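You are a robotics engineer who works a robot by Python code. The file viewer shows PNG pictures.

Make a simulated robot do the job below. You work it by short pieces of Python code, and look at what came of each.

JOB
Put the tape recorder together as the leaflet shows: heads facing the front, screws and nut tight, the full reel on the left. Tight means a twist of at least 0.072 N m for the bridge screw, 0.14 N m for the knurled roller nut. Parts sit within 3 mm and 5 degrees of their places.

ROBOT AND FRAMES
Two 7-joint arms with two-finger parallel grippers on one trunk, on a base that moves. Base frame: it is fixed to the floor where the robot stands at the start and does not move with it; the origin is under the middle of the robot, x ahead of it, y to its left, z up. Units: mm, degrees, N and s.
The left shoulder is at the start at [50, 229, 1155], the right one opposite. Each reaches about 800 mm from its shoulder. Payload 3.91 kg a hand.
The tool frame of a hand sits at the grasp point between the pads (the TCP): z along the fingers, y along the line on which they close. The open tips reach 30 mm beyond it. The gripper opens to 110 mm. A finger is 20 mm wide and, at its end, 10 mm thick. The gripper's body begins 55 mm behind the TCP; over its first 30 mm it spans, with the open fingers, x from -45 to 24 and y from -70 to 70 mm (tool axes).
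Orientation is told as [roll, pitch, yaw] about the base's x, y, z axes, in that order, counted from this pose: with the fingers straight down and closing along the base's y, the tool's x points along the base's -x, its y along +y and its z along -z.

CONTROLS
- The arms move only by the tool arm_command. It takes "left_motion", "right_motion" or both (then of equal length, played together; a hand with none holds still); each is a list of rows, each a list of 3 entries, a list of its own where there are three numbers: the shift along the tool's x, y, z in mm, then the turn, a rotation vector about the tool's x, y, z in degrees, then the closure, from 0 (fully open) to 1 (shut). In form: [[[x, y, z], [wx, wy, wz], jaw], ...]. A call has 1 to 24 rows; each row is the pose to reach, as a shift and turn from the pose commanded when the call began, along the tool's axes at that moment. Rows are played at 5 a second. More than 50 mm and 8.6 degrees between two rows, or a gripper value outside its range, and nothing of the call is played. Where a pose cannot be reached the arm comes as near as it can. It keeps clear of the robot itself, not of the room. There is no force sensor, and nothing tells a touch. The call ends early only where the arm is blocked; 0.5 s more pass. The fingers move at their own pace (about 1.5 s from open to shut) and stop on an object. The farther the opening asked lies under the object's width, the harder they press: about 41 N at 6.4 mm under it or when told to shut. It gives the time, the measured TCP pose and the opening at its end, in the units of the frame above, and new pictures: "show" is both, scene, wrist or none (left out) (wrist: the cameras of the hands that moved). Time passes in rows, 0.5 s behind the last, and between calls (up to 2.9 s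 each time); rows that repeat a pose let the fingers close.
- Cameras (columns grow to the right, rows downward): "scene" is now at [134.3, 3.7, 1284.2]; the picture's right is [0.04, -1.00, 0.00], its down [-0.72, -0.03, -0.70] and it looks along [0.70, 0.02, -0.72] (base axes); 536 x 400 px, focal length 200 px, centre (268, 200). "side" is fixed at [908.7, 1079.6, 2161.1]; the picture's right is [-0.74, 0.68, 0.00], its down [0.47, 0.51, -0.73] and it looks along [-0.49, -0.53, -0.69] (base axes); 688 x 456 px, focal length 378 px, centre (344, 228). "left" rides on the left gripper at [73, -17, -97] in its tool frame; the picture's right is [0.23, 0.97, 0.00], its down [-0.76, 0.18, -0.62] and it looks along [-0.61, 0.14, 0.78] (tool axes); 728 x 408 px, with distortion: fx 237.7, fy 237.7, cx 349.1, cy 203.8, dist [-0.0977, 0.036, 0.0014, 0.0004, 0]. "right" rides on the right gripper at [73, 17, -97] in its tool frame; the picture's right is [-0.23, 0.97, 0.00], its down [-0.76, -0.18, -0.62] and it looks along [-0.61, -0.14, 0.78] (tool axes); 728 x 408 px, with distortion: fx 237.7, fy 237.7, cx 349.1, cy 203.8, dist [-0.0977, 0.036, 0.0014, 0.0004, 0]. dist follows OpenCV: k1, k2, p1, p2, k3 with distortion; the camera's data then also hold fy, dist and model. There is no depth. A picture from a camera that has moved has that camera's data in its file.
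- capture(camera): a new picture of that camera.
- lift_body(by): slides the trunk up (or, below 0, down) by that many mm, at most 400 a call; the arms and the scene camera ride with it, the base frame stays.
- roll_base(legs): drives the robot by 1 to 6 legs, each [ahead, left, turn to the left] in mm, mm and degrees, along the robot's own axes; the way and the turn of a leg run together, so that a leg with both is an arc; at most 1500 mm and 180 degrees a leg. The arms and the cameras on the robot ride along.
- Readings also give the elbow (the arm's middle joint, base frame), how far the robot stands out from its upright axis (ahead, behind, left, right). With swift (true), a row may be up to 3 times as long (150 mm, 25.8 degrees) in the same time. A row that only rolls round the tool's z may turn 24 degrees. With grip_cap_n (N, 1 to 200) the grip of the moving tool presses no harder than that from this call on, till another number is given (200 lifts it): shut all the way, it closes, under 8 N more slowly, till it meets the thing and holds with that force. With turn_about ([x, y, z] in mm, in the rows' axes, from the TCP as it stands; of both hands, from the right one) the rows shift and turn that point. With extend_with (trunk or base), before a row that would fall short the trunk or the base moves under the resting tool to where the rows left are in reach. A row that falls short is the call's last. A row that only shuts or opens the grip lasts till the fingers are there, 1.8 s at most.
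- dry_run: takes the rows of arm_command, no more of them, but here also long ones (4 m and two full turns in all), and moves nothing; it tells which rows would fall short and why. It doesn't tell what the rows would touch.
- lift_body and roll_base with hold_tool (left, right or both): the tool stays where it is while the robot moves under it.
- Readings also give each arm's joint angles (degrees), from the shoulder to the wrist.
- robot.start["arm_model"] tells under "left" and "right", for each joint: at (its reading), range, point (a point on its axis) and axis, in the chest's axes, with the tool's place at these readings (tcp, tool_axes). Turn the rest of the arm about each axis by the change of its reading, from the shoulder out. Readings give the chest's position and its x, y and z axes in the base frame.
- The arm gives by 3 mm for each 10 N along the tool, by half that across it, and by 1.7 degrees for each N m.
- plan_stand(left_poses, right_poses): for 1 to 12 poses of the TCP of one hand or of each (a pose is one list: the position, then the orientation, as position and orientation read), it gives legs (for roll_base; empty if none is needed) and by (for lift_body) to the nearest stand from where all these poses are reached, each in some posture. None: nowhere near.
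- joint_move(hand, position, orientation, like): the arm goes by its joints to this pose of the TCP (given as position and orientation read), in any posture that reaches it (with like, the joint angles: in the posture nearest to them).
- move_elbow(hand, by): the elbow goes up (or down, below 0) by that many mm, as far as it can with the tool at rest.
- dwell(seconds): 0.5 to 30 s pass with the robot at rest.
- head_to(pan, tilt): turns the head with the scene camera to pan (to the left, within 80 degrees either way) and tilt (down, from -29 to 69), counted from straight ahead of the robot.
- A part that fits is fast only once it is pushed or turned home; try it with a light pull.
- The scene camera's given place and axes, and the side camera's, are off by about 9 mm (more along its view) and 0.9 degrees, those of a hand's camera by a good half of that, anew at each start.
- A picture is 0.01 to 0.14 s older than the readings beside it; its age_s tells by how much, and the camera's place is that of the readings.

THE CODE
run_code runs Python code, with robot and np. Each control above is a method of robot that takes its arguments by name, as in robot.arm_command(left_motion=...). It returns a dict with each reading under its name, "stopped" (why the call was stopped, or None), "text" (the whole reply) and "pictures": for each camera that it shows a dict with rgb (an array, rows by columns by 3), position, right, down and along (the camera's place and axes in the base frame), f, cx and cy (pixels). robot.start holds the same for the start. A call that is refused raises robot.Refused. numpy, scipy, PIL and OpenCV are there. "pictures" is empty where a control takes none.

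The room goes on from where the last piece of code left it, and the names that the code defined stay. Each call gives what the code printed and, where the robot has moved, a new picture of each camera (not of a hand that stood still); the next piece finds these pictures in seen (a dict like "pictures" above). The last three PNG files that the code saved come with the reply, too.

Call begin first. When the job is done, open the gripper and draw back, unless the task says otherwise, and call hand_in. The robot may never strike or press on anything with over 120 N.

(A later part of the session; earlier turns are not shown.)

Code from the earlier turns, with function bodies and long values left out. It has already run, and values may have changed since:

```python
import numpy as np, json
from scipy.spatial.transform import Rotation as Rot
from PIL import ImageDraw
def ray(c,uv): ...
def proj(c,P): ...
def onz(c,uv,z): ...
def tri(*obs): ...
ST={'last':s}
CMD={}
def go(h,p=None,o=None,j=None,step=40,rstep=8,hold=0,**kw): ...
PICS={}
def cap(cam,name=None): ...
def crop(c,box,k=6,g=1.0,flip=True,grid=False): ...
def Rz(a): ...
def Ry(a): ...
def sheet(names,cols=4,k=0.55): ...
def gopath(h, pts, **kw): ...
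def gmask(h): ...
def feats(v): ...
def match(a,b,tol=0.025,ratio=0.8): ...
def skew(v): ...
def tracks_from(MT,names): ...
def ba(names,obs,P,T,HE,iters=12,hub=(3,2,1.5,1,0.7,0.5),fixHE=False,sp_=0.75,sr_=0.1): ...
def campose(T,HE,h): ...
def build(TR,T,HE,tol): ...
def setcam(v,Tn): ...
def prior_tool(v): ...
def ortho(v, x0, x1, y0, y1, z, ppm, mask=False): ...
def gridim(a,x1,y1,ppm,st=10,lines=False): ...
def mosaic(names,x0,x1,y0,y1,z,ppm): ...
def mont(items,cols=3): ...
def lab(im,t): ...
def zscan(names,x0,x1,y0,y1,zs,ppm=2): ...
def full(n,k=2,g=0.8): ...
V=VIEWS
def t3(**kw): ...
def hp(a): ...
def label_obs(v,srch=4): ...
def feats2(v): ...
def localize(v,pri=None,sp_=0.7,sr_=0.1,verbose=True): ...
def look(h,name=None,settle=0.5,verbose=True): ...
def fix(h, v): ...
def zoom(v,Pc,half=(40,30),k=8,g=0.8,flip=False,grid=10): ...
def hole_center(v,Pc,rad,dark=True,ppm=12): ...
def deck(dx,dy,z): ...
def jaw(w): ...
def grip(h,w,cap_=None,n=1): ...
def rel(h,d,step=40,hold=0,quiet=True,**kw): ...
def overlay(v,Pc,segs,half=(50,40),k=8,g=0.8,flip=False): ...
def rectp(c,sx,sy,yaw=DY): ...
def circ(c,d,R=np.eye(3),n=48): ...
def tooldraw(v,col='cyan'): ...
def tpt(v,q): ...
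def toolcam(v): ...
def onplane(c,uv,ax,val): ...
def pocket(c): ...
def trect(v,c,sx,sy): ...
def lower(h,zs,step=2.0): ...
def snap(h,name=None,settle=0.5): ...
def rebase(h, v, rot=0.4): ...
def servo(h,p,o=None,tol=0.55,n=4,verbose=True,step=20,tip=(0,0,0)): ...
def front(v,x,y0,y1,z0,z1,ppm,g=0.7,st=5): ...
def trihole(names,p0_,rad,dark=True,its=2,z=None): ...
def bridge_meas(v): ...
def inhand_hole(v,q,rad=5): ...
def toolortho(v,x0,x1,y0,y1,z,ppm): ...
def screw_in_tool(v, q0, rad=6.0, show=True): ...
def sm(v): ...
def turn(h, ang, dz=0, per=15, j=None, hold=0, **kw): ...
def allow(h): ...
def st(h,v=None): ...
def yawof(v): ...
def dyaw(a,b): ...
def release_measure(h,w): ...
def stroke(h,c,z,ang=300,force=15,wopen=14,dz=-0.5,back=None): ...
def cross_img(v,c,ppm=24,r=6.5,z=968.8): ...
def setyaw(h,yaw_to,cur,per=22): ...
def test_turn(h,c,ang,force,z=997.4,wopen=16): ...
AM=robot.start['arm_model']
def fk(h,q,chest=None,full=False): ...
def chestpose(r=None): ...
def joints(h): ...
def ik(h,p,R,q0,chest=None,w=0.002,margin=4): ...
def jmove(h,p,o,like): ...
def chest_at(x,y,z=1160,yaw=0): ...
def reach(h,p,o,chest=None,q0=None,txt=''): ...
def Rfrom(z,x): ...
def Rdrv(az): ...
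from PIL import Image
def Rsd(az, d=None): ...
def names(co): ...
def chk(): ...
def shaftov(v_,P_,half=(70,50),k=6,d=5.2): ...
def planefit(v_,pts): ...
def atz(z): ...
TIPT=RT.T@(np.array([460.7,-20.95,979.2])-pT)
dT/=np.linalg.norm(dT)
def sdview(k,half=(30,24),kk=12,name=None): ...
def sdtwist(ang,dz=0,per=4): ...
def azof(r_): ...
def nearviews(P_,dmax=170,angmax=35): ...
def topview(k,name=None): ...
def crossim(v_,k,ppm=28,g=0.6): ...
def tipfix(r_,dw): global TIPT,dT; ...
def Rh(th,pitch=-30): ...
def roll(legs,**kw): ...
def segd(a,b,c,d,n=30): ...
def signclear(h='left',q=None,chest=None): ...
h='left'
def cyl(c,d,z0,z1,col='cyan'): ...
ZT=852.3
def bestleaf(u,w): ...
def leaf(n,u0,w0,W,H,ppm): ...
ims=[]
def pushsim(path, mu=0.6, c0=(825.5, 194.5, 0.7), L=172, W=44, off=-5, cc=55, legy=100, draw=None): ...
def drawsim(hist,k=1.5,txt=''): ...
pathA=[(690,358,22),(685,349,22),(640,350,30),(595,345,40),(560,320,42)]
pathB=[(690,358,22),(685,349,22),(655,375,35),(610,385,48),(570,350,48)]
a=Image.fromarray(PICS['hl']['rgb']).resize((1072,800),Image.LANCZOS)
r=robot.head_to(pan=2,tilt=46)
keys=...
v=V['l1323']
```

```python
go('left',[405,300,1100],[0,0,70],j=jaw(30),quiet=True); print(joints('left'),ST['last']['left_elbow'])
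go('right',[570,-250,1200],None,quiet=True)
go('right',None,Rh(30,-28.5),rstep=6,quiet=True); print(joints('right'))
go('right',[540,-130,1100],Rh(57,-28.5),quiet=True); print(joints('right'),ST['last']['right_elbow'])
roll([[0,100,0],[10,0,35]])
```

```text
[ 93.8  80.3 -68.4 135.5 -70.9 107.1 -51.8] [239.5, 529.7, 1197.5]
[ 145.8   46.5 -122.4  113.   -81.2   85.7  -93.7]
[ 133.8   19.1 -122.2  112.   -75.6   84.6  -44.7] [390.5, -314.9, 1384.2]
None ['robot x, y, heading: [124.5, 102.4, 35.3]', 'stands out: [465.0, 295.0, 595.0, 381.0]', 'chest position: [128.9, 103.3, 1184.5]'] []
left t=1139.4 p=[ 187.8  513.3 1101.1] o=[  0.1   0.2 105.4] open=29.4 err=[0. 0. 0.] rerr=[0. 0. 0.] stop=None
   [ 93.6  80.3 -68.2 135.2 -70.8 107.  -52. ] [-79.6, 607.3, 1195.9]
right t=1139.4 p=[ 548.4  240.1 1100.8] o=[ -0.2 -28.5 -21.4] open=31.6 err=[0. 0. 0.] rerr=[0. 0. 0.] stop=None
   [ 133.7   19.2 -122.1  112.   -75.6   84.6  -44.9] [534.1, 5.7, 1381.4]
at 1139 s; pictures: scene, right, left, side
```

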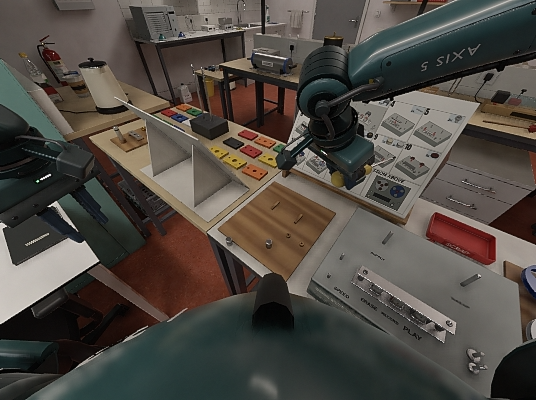

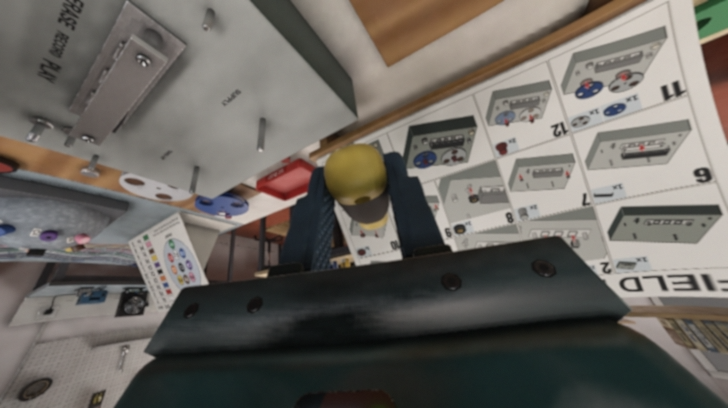

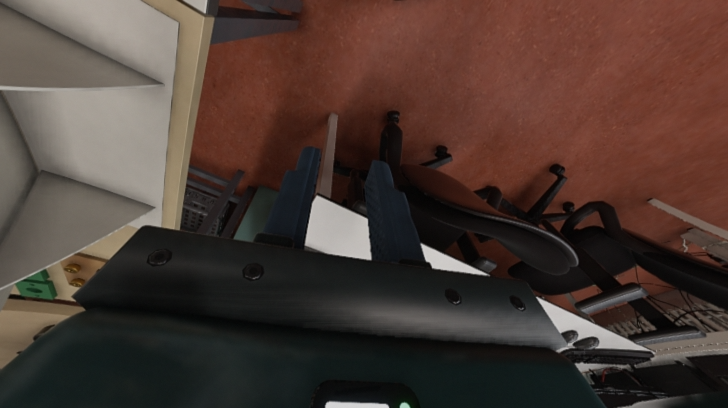

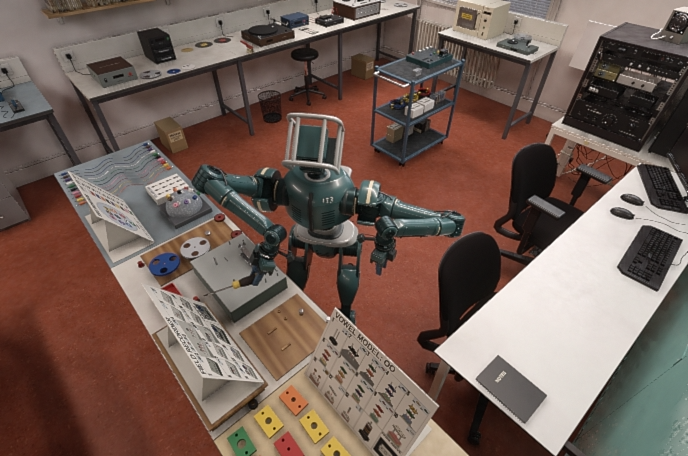

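```python
h='right'
go(h,[515,365,1000],Rh(22,-28.5),quiet=True); print(joints(h),ST['last']['right_elbow'],signclear(h))
go(h,[515,365,910],Rh(22,-28.5),quiet=True,step=25); print(joints(h),ST['last']['right_elbow'],signclear(h),ST['last']['chest position'])
v=look(h,'f0')
def sdsegs(v_):
    t_=tpt(v_,TIPT); d_=v_['T'][1]@dT; return [([t_],'red'),([t_-d_*60,t_-d_*30],'red')]
print(tpt(v,TIPT))
mont([overlay(v_,tpt(v_,TIPT),sdsegs(v_),half=(50,40),k=8,g=0.55,flip=True) for v_ in (v,V['r1294'])],2).save('a.png')
```

```text
[ 115.8   -5.5 -123.5   86.4  -78.5   80.7  -40.2] [501.8, 147.0, 1306.9] [439, 148, 148]
[ 103.9   -7.5 -127.6   83.3  -87.5   76.6  -35.3] [511.3, 163.8, 1246.0] [402, 151, 151] [127.3, 102.8, 1183.7]
f0: 1 feats (0 ok), 0 labels []; tcp [513.9  363.89 909.13] o [  0.   -28.62 -22.03] d=[-0.06 -0.04 -0.16 -0.01  0.01  0.  ] sd=[0.69 0.66 0.68] vs cmd [-1.1  -1.11 -0.87]
[688.89 292.91 880.86]
at 1143 s; pictures: scene, right, side, a.png
```

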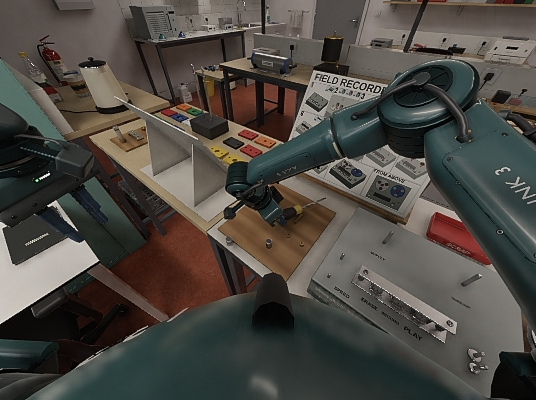

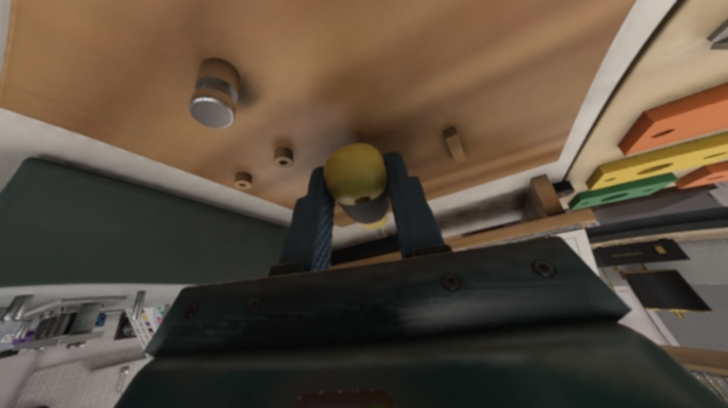

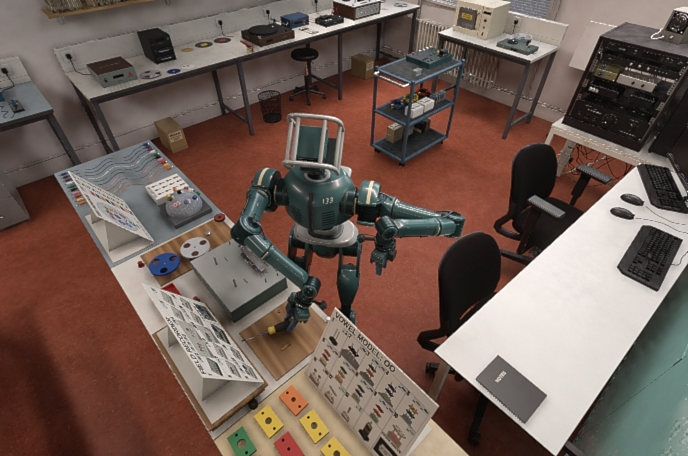

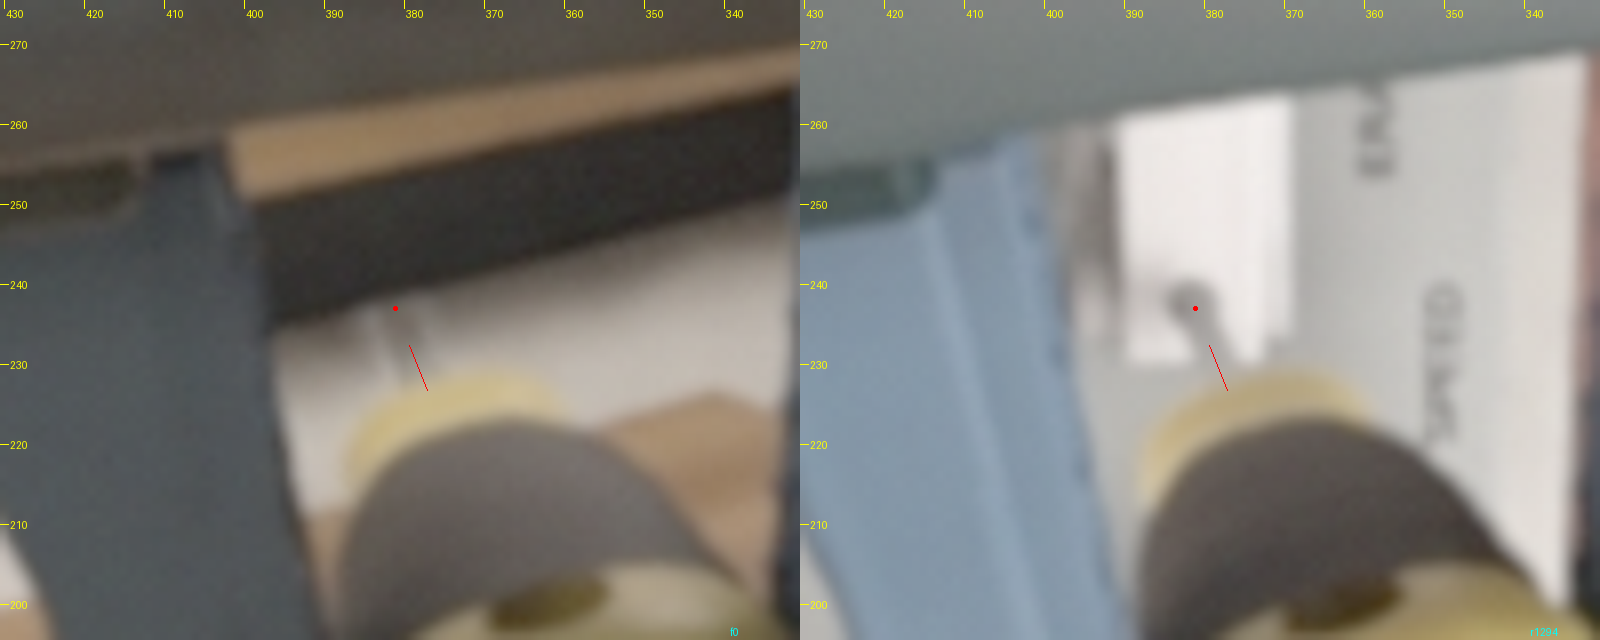

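```python
def covsegs(c,phi,col='cyan',L=172,W=44,H=40):
    b=rectp([c[0],c[1],ZT],W,L,phi); t=[p+[0,0,H] for p in b]
    return [(b,col),(t,col)]+[([p,q],col) for p,q in zip(b[:4],t[:4])]
ENV=[([(714.5,y,900) for y in range(63,509,20)],'yellow'),([(675,y,857.3) for y in range(243,495,10)],'yellow')]
def fishview(c,phi,name=None):
    v_=look('right',name,verbose=False); print(v_['name'],'tcp',v_['T'][0],'d',v_['T'][0]-CMD['right'][0],'rerr',Rot.from_matrix(v_['T'][1]@CMD['right'][1].T).as_rotvec(degrees=True),'tip',tpt(v_,TIPT),joints('right'))
    return overlay(v_,tpt(v_,TIPT)-[0,0,8],sdsegs(v_)+covsegs(c,phi)+ENV,half=(75,45),k=6,g=0.5,flip=True)
C0=(825.5,194.5)
go(h,[615,366,904],Rh(22,-28.5),quiet=True,step=15); i1=fishview(C0,0.7)
go(h,[640,366,896],None,quiet=True,step=10); go(h,[670,366,895],None,quiet=True,step=10); i2=fishview(C0,0.7)
mont([i1,i2],2).save('a.png')
```

```text
r1334 tcp [613.29 365.53 904.32] d [-1.71 -0.47  0.32] rerr [-0.1  -0.15 -0.03] tip [788.3  294.51 876.23] [  98.1   -0.3 -127.    70.5  -92.8   75.5  -50.6]
r1335 tcp [668.37 365.07 894.16] d [-1.63 -0.93 -0.84] rerr [-0.08 -0.13 -0.04] tip [843.35 294.02 866.  ] [  93.3    1.8 -124.5   59.7  -96.    74.8  -60.6]
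at 1148 s; pictures: scene, right, side, a.png
```

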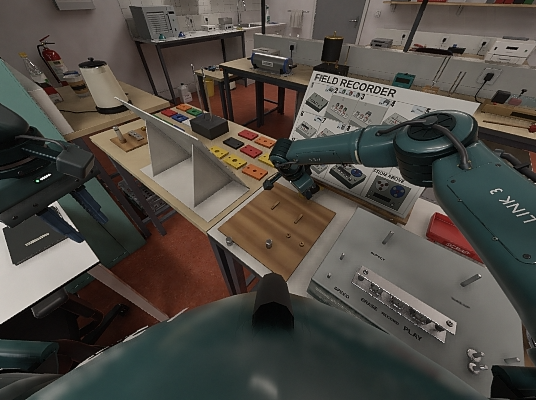

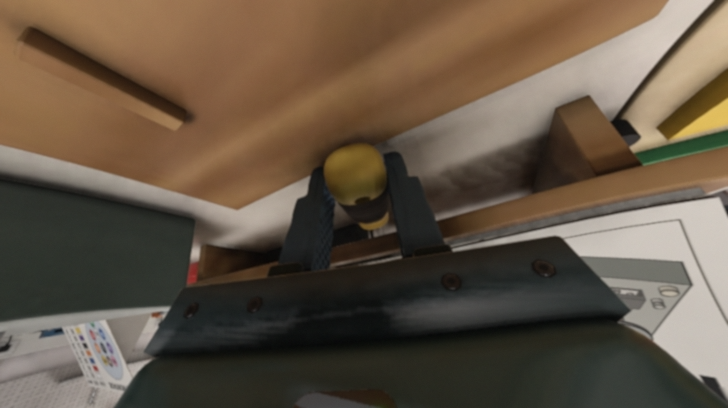

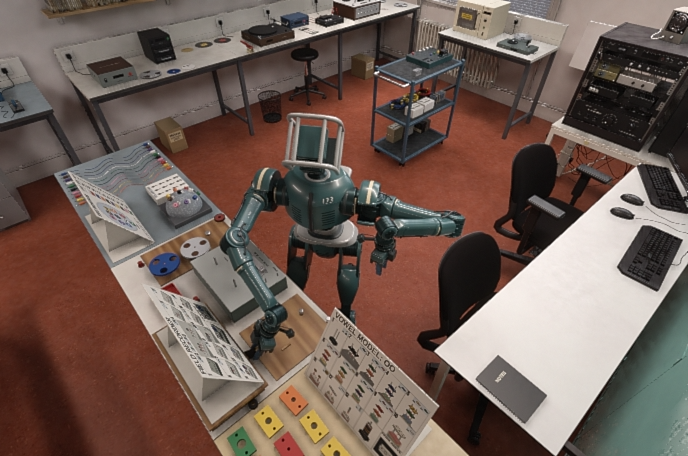

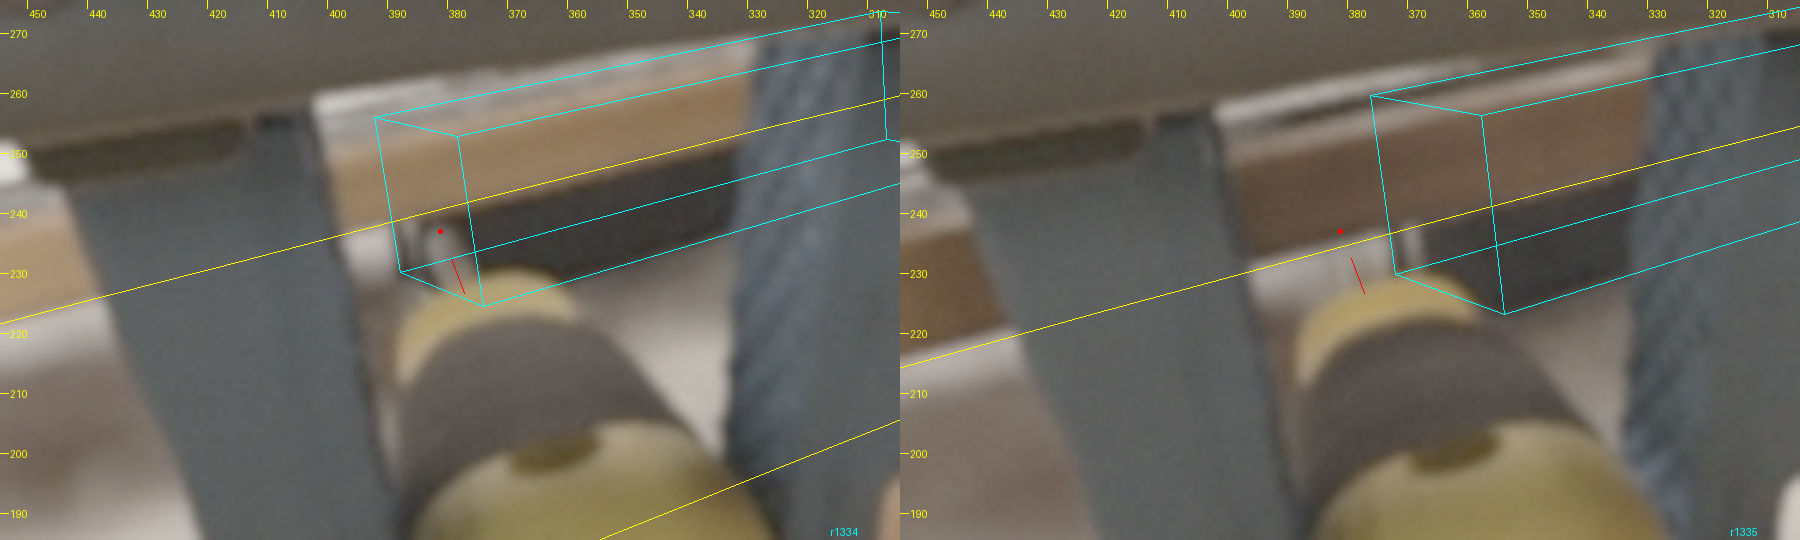

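```python
OFF=np.array([1.6,0.9,0.5]); PATH=[(686,365,22)]
def sweep(x0,y0,th,z,pt,step=4):
    go('right',np.array([x0,y0,z])+OFF,Rh(th,pt),quiet=True,step=step,rstep=1); PATH.append((x0,y0,th))
    C,o,tp,ph=pushsim(PATH,0.5)[-1]; print('sim corners',np.round(C).tolist(),'phi %.0f'%ph); return fishview(C.mean(0),ph)
go(h,np.array([686,365,894.5])+OFF,None,quiet=True,step=6)
ims=[sweep(686,351,22,894.5,-28.5),sweep(680,349,23,894.5,-28.5),sweep(665,349,25.5,895,-28.5),sweep(645,350,29,897,-28)]
mont(ims,2).save('a.png')
```

```text
sim corners [[846.0, 281.0], [802.0, 280.0], [805.0, 108.0], [849.0, 109.0]] phi 1
r1336 tcp [686.45 350.65 894.8 ] d [-1.15 -1.25 -0.2 ] rerr [ 0.03 -0.01 -0.01] tip [861.41 279.76 866.14] [  93.8    4.7 -124.7   60.8  -96.4   73.7  -62.3]
sim corners [[841.0, 277.0], [797.0, 275.0], [805.0, 103.0], [849.0, 105.0]] phi 3
r1337 tcp [680.08 348.   894.9 ] d [-1.52 -1.9  -0.1 ] rerr [0.05 0.14 0.26] tip [854.05 274.88 865.75] [  94.1    5.  -124.7   62.5  -96.4   74.1  -60.4]
sim corners [[808.0, 277.0], [766.0, 266.0], [809.0, 100.0], [852.0, 111.0]] phi 15
r1338 tcp [666.21 350.37 895.53] d [-0.39  0.47  0.03] rerr [ 0.06 -0.    0.89] tip [837.77 271.63 866.8 ] [  94.4    4.2 -124.5   64.   -96.    75.7  -56.9]
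sim corners [[779.0, 272.0], [740.0, 252.0], [822.0, 100.0], [860.0, 121.0]] phi 28
r1339 tcp [645.94 349.01 898.33] d [-0.66 -1.89  0.83] rerr [0.06 0.13 0.06] tip [810.76 257.66 867.56] [  94.8    3.5 -123.6   66.   -94.4   78.3  -51.2]
at 1156 s; pictures: scene, right, side, a.png
```

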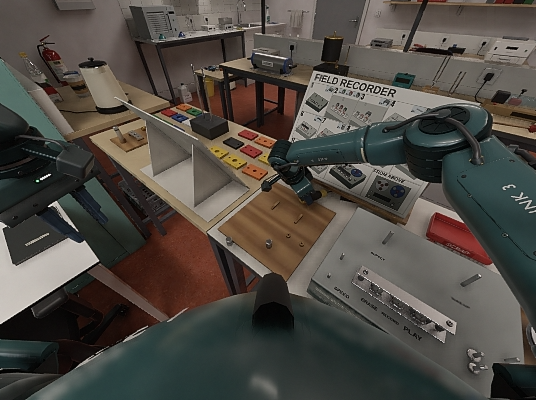

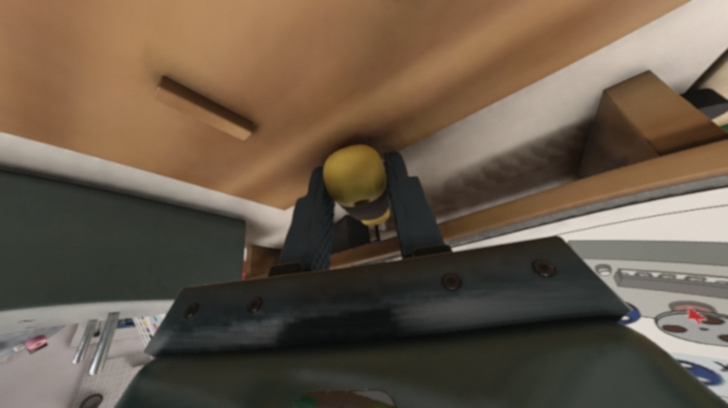

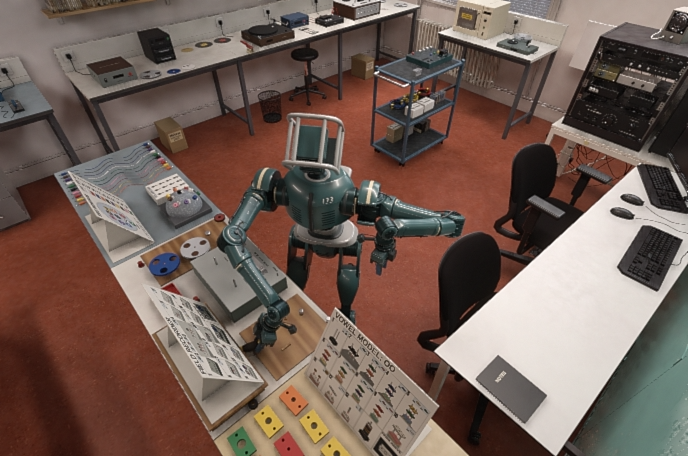

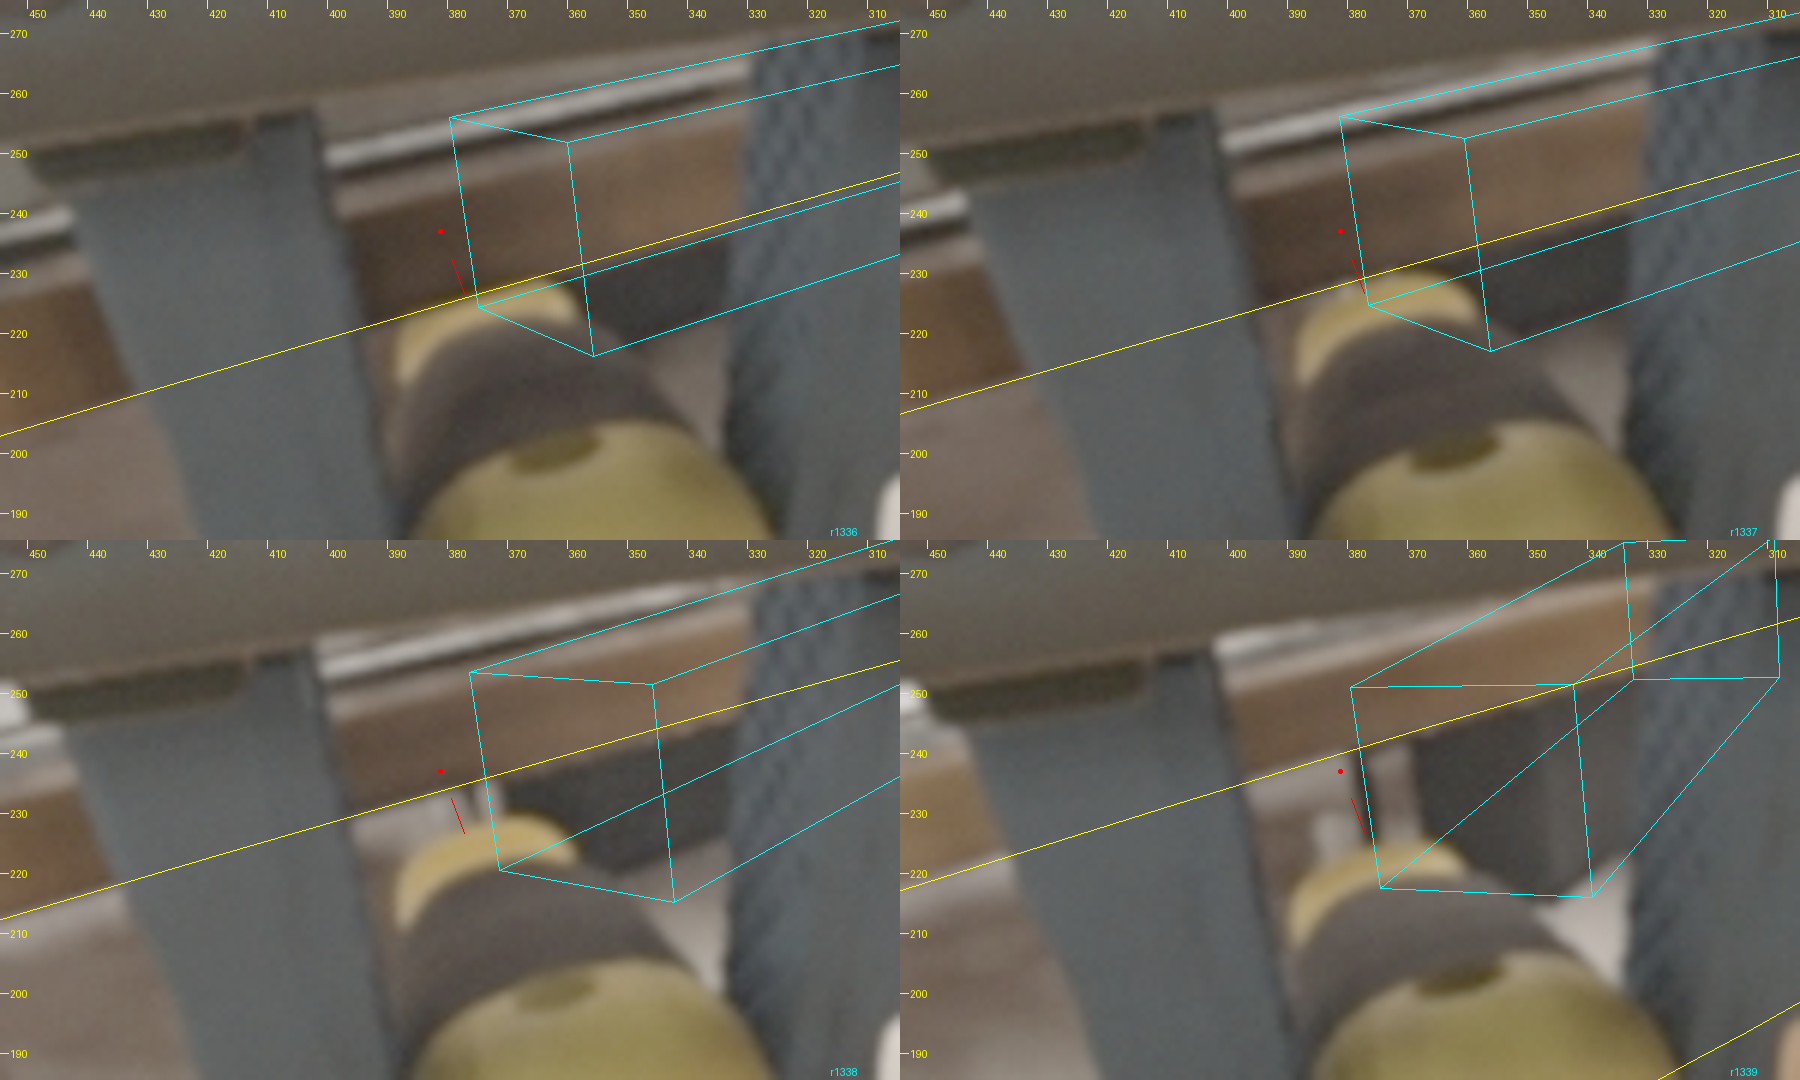

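```python
ims=[sweep(632,349,32,901,-28.5),sweep(615,348,35.5,902,-28),sweep(595,345,40,902,-28),sweep(578,333,41,902,-28)]
mont(ims,2).save('a.png')
```

```text
sim corners [[761.0, 265.0], [726.0, 238.0], [830.0, 101.0], [865.0, 127.0]] phi 37
r1340 tcp [632.52 349.53 902.64] d [-1.08 -0.37  1.14] rerr [ 0.04  0.15 -0.02] tip [792.41 249.29 873.49] [  95.3    2.5 -123.2   66.8  -93.5   80.5  -47.2]
sim corners [[741.0, 254.0], [711.0, 222.0], [838.0, 106.0], [868.0, 139.0]] phi 48
r1341 tcp [615.85 347.87 902.72] d [-0.75 -1.03  0.22] rerr [ 0.02 -0.01  0.2 ] tip [769.61 238.79 872.41] [  95.4    2.  -122.6   68.3  -92.3   82.2  -42.6]
sim corners [[714.0, 235.0], [693.0, 197.0], [846.0, 116.0], [866.0, 155.0]] phi 62
r1342 tcp [596.31 344.51 902.66] d [-0.29 -1.39  0.16] rerr [-0.07  0.14  0.26] tip [741.09 223.81 872.16] [  95.5    1.4 -122.    70.4  -90.8   84.3  -36.5]
sim corners [[695.0, 215.0], [683.0, 173.0], [848.0, 125.0], [860.0, 167.0]] phi 74
r1343 tcp [578.63 333.28 901.26] d [-0.97 -0.62 -1.24] rerr [-0.17  0.04 -0.14] tip [720.49 209.04 871.23] [  96.2    2.3 -121.9   75.4  -90.5   85.1  -31.4]
at 1163 s; pictures: scene, right, side, a.png
```

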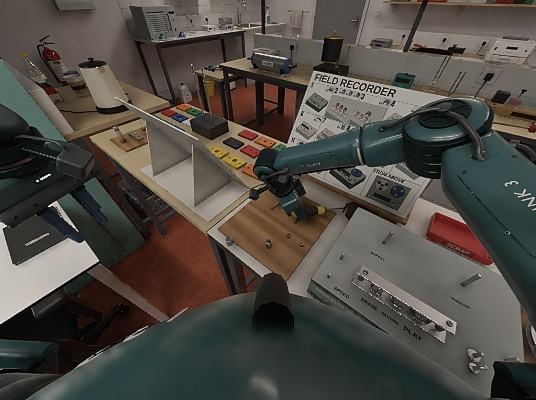

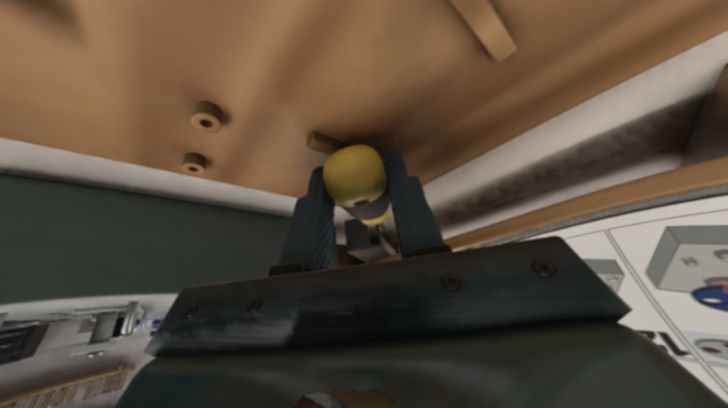

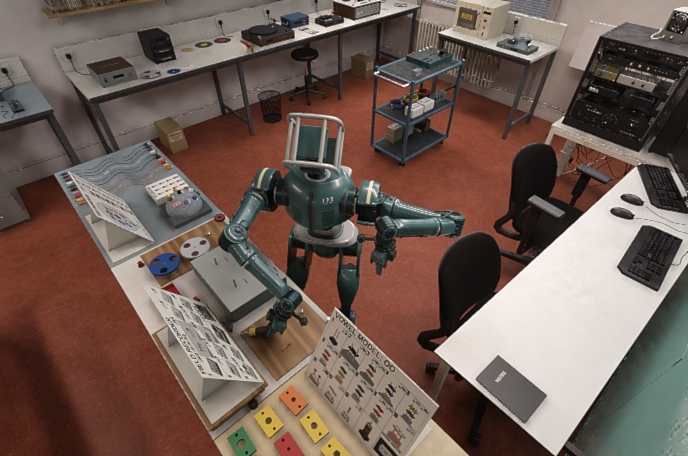

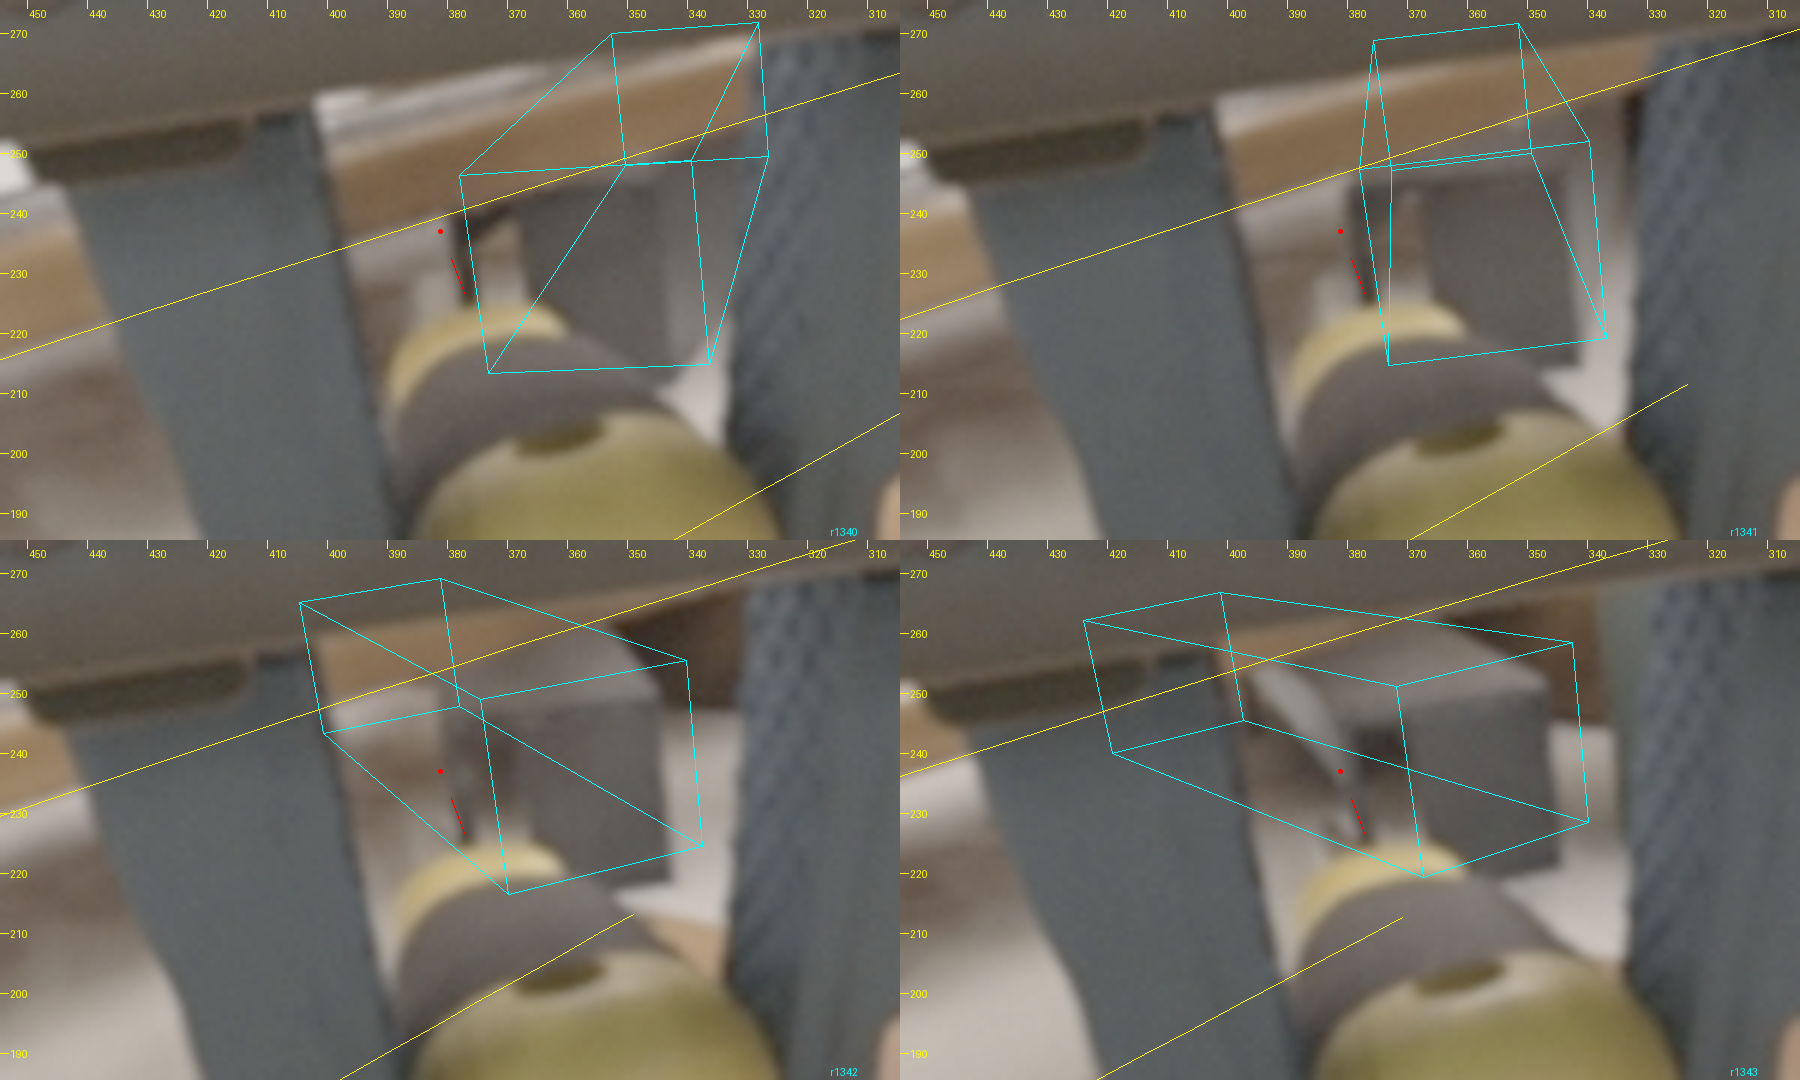

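```python
v=V['r1343']
A_=onz(v,(344.5,220.7),ZT); print('corner bottom',A_)
o_,d_=ray(v,(346.7,250.5)); s_=np.linalg.norm(A_[:2]-o_[:2])/np.linalg.norm(d_[:2]); print('corner top',o_+d_*s_)
zt=(o_+d_*s_)[2]; print('post top',onz(v,(380,244),zt),'far along edge',onz(v,(396,254),zt),onz(v,(362,261),zt))
sc=cap('scene'); crop(sc,(300,175,380,235),12,0.5,False,10).save('a.png')
print([np.round(proj(sc,np.array(p))) for p in ([675,243,857.3],[661,190,933],A_)])
```

```text
corner bottom [671.21 199.62 852.3 ]
corner top [670.58 199.13 889.15]
post top [690.84 234.2  889.15] far along edge [756.82 197.4  889.15] [736.32 147.84 889.15]
[array([342., 214.]), array([367., 207.]), array([355., 222.])]
at 1163 s; pictures: a.png
```

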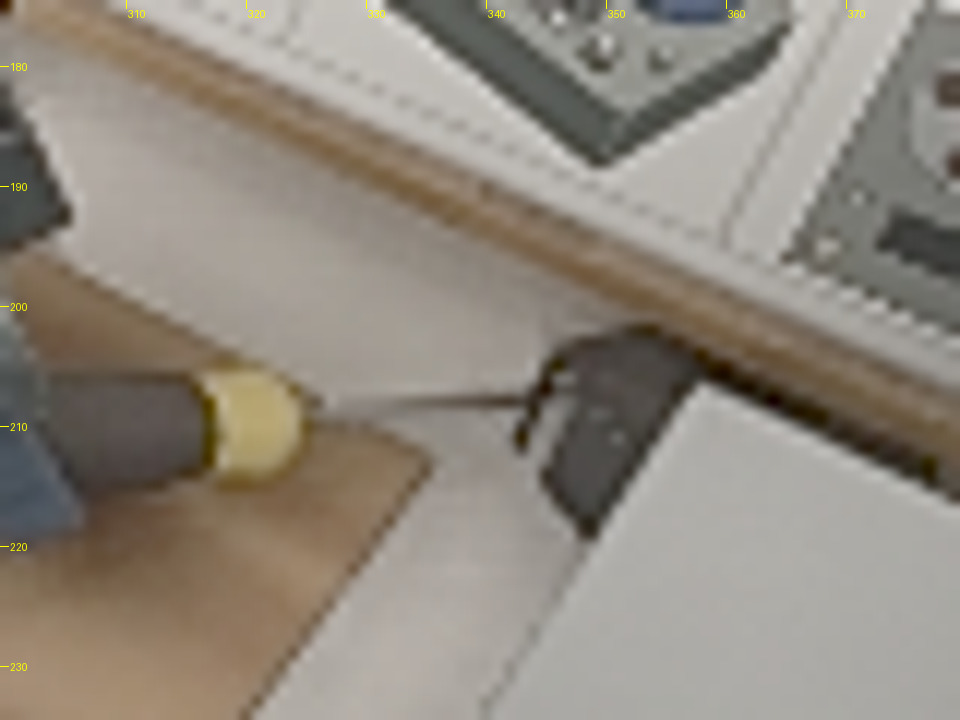

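```python
rel(h,[2.6,3,2],step=3); rel(h,[-0.755*65,0.656*65,3],step=10); v=look(h,verbose=False)
rel(h,[0,0,60],step=20)
go(h,[548,240,1100],Rh(22,-28.5),quiet=True); v=look(h,'f1')
crop(v,(250,90,480,260),5,0.5,True,10).save('a.png')
```

```text
f1: 285 feats (190 ok), 6 labels [0.2 0.2 0.1 0.1 0.1 0.1]; tcp [ 545.98  237.29 1101.56] o [ -0.03 -28.49 -22.09] d=[-0.17  0.39  0.24 -0.01  0.06  0.04] sd=[0.17 0.17 0.11] vs cmd [-2.02 -2.71  1.56]
at 1169 s; pictures: scene, right, side, a.png
```

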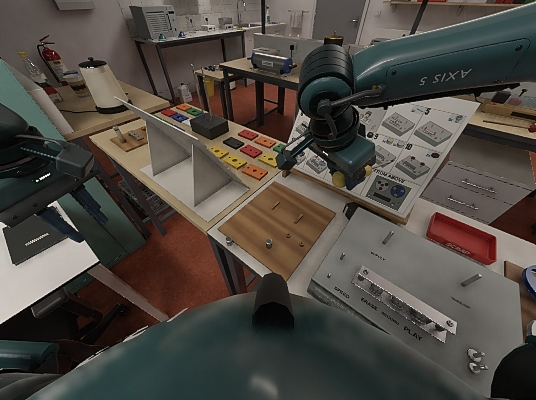

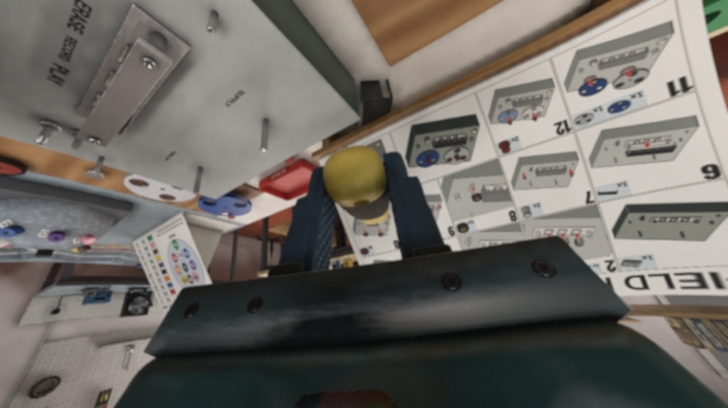

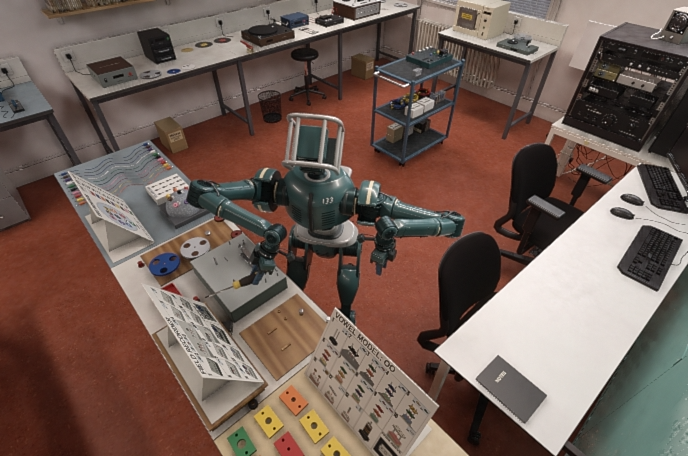

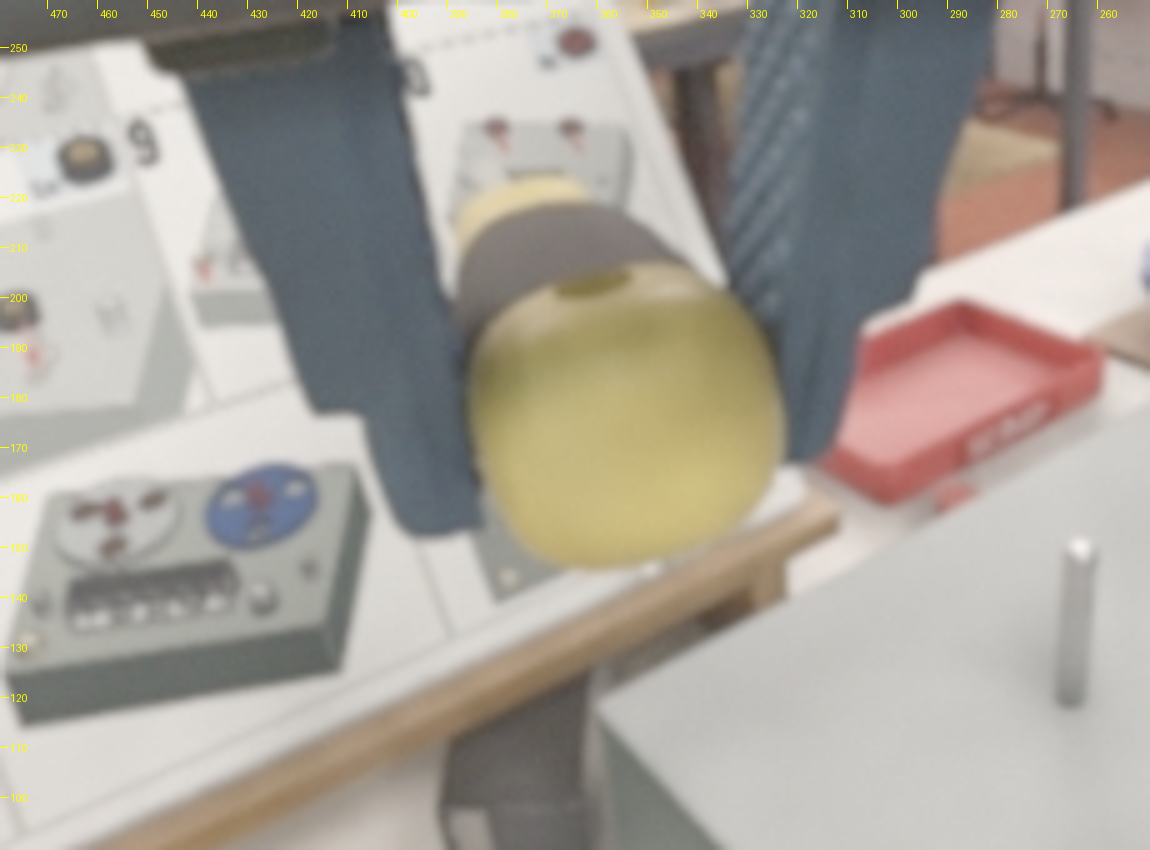

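```python
PR=np.array([786,494,860.])
ims=[]
for n in ('r1335','r1336','r1339','f0','w6','leg1','leg2','leg3'):
    v_=V[n]; print(n,np.round(v_['position']),np.round(proj(v_,PR)))
    ims.append(overlay(v_,PR,[([PR],'red')],half=(36,26),k=6,g=0.5,flip=True))
ims.append(overlay(PICS['sd'],PR,[([PR],'red')],half=(18,13),k=12,g=0.5))
mont(ims,3).save('a.png')
```

```text
r1335 [570. 420. 942.] [582. 153.]
r1336 [588. 405. 943.] [618. 131.]
r1339 [555. 415. 948.] [639. 133.]
f0 [416. 419. 957.] [548. 196.]
w6 [544. 411. 915.] [483. 195.]
leg1 [ 344.  258. 1096.] [-136.  158.]
leg2 [ 238.  262. 1096.] [304. 333.]
leg3 [ 344. -225. 1098.] [ -33. 1306.]
at 1169 s; pictures: a.png
```

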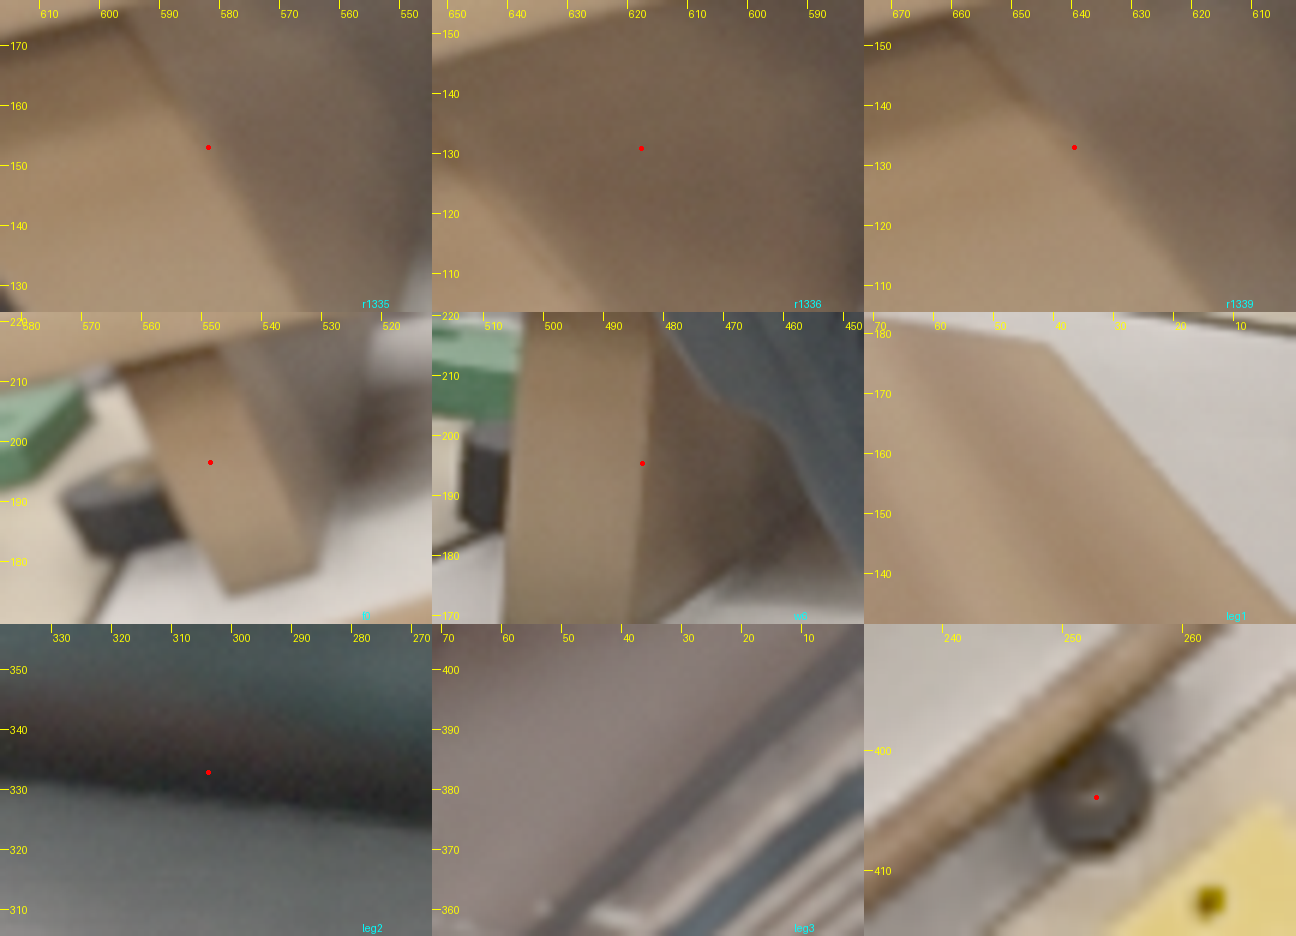

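```python
v=V['f0']
print([onz(v,u,ZT) for u in ((567,181),(560,182),(553,183.6))],[onz(v,(563,195),z) for z in (864,866,868)])
print('leg',onz(v,(545.5,174),ZT),onz(v,(531,178.5),ZT), 'shelf corner',onz(V['w6'],(535,237),900))
PR=np.array([781,508,860.])
ims=[]
for n in ('r1334','r1335','r1336','r1339','f0','w6','w2','w3','w5'):
    v_=V[n]; ims.append(overlay(v_,PR,cyl(PR,30,ZT,866),half=(36,26),k=7,g=0.5,flip=True))
mont(ims,3).save('a.png')
```

```text
[array([767.64, 514.03, 852.3 ]), array([763.82, 506.42, 852.3 ]), array([762.37, 499.05, 852.3 ])] [array([782.45, 507.77, 864.  ]), array([774.56, 505.85, 866.  ]), array([766.67, 503.94, 868.  ])]
leg [720.01 486.98 852.3 ] [720.5  472.92 852.3 ] shelf corner [710.72 502.7  900.  ]
at 1169 s; pictures: a.png
```

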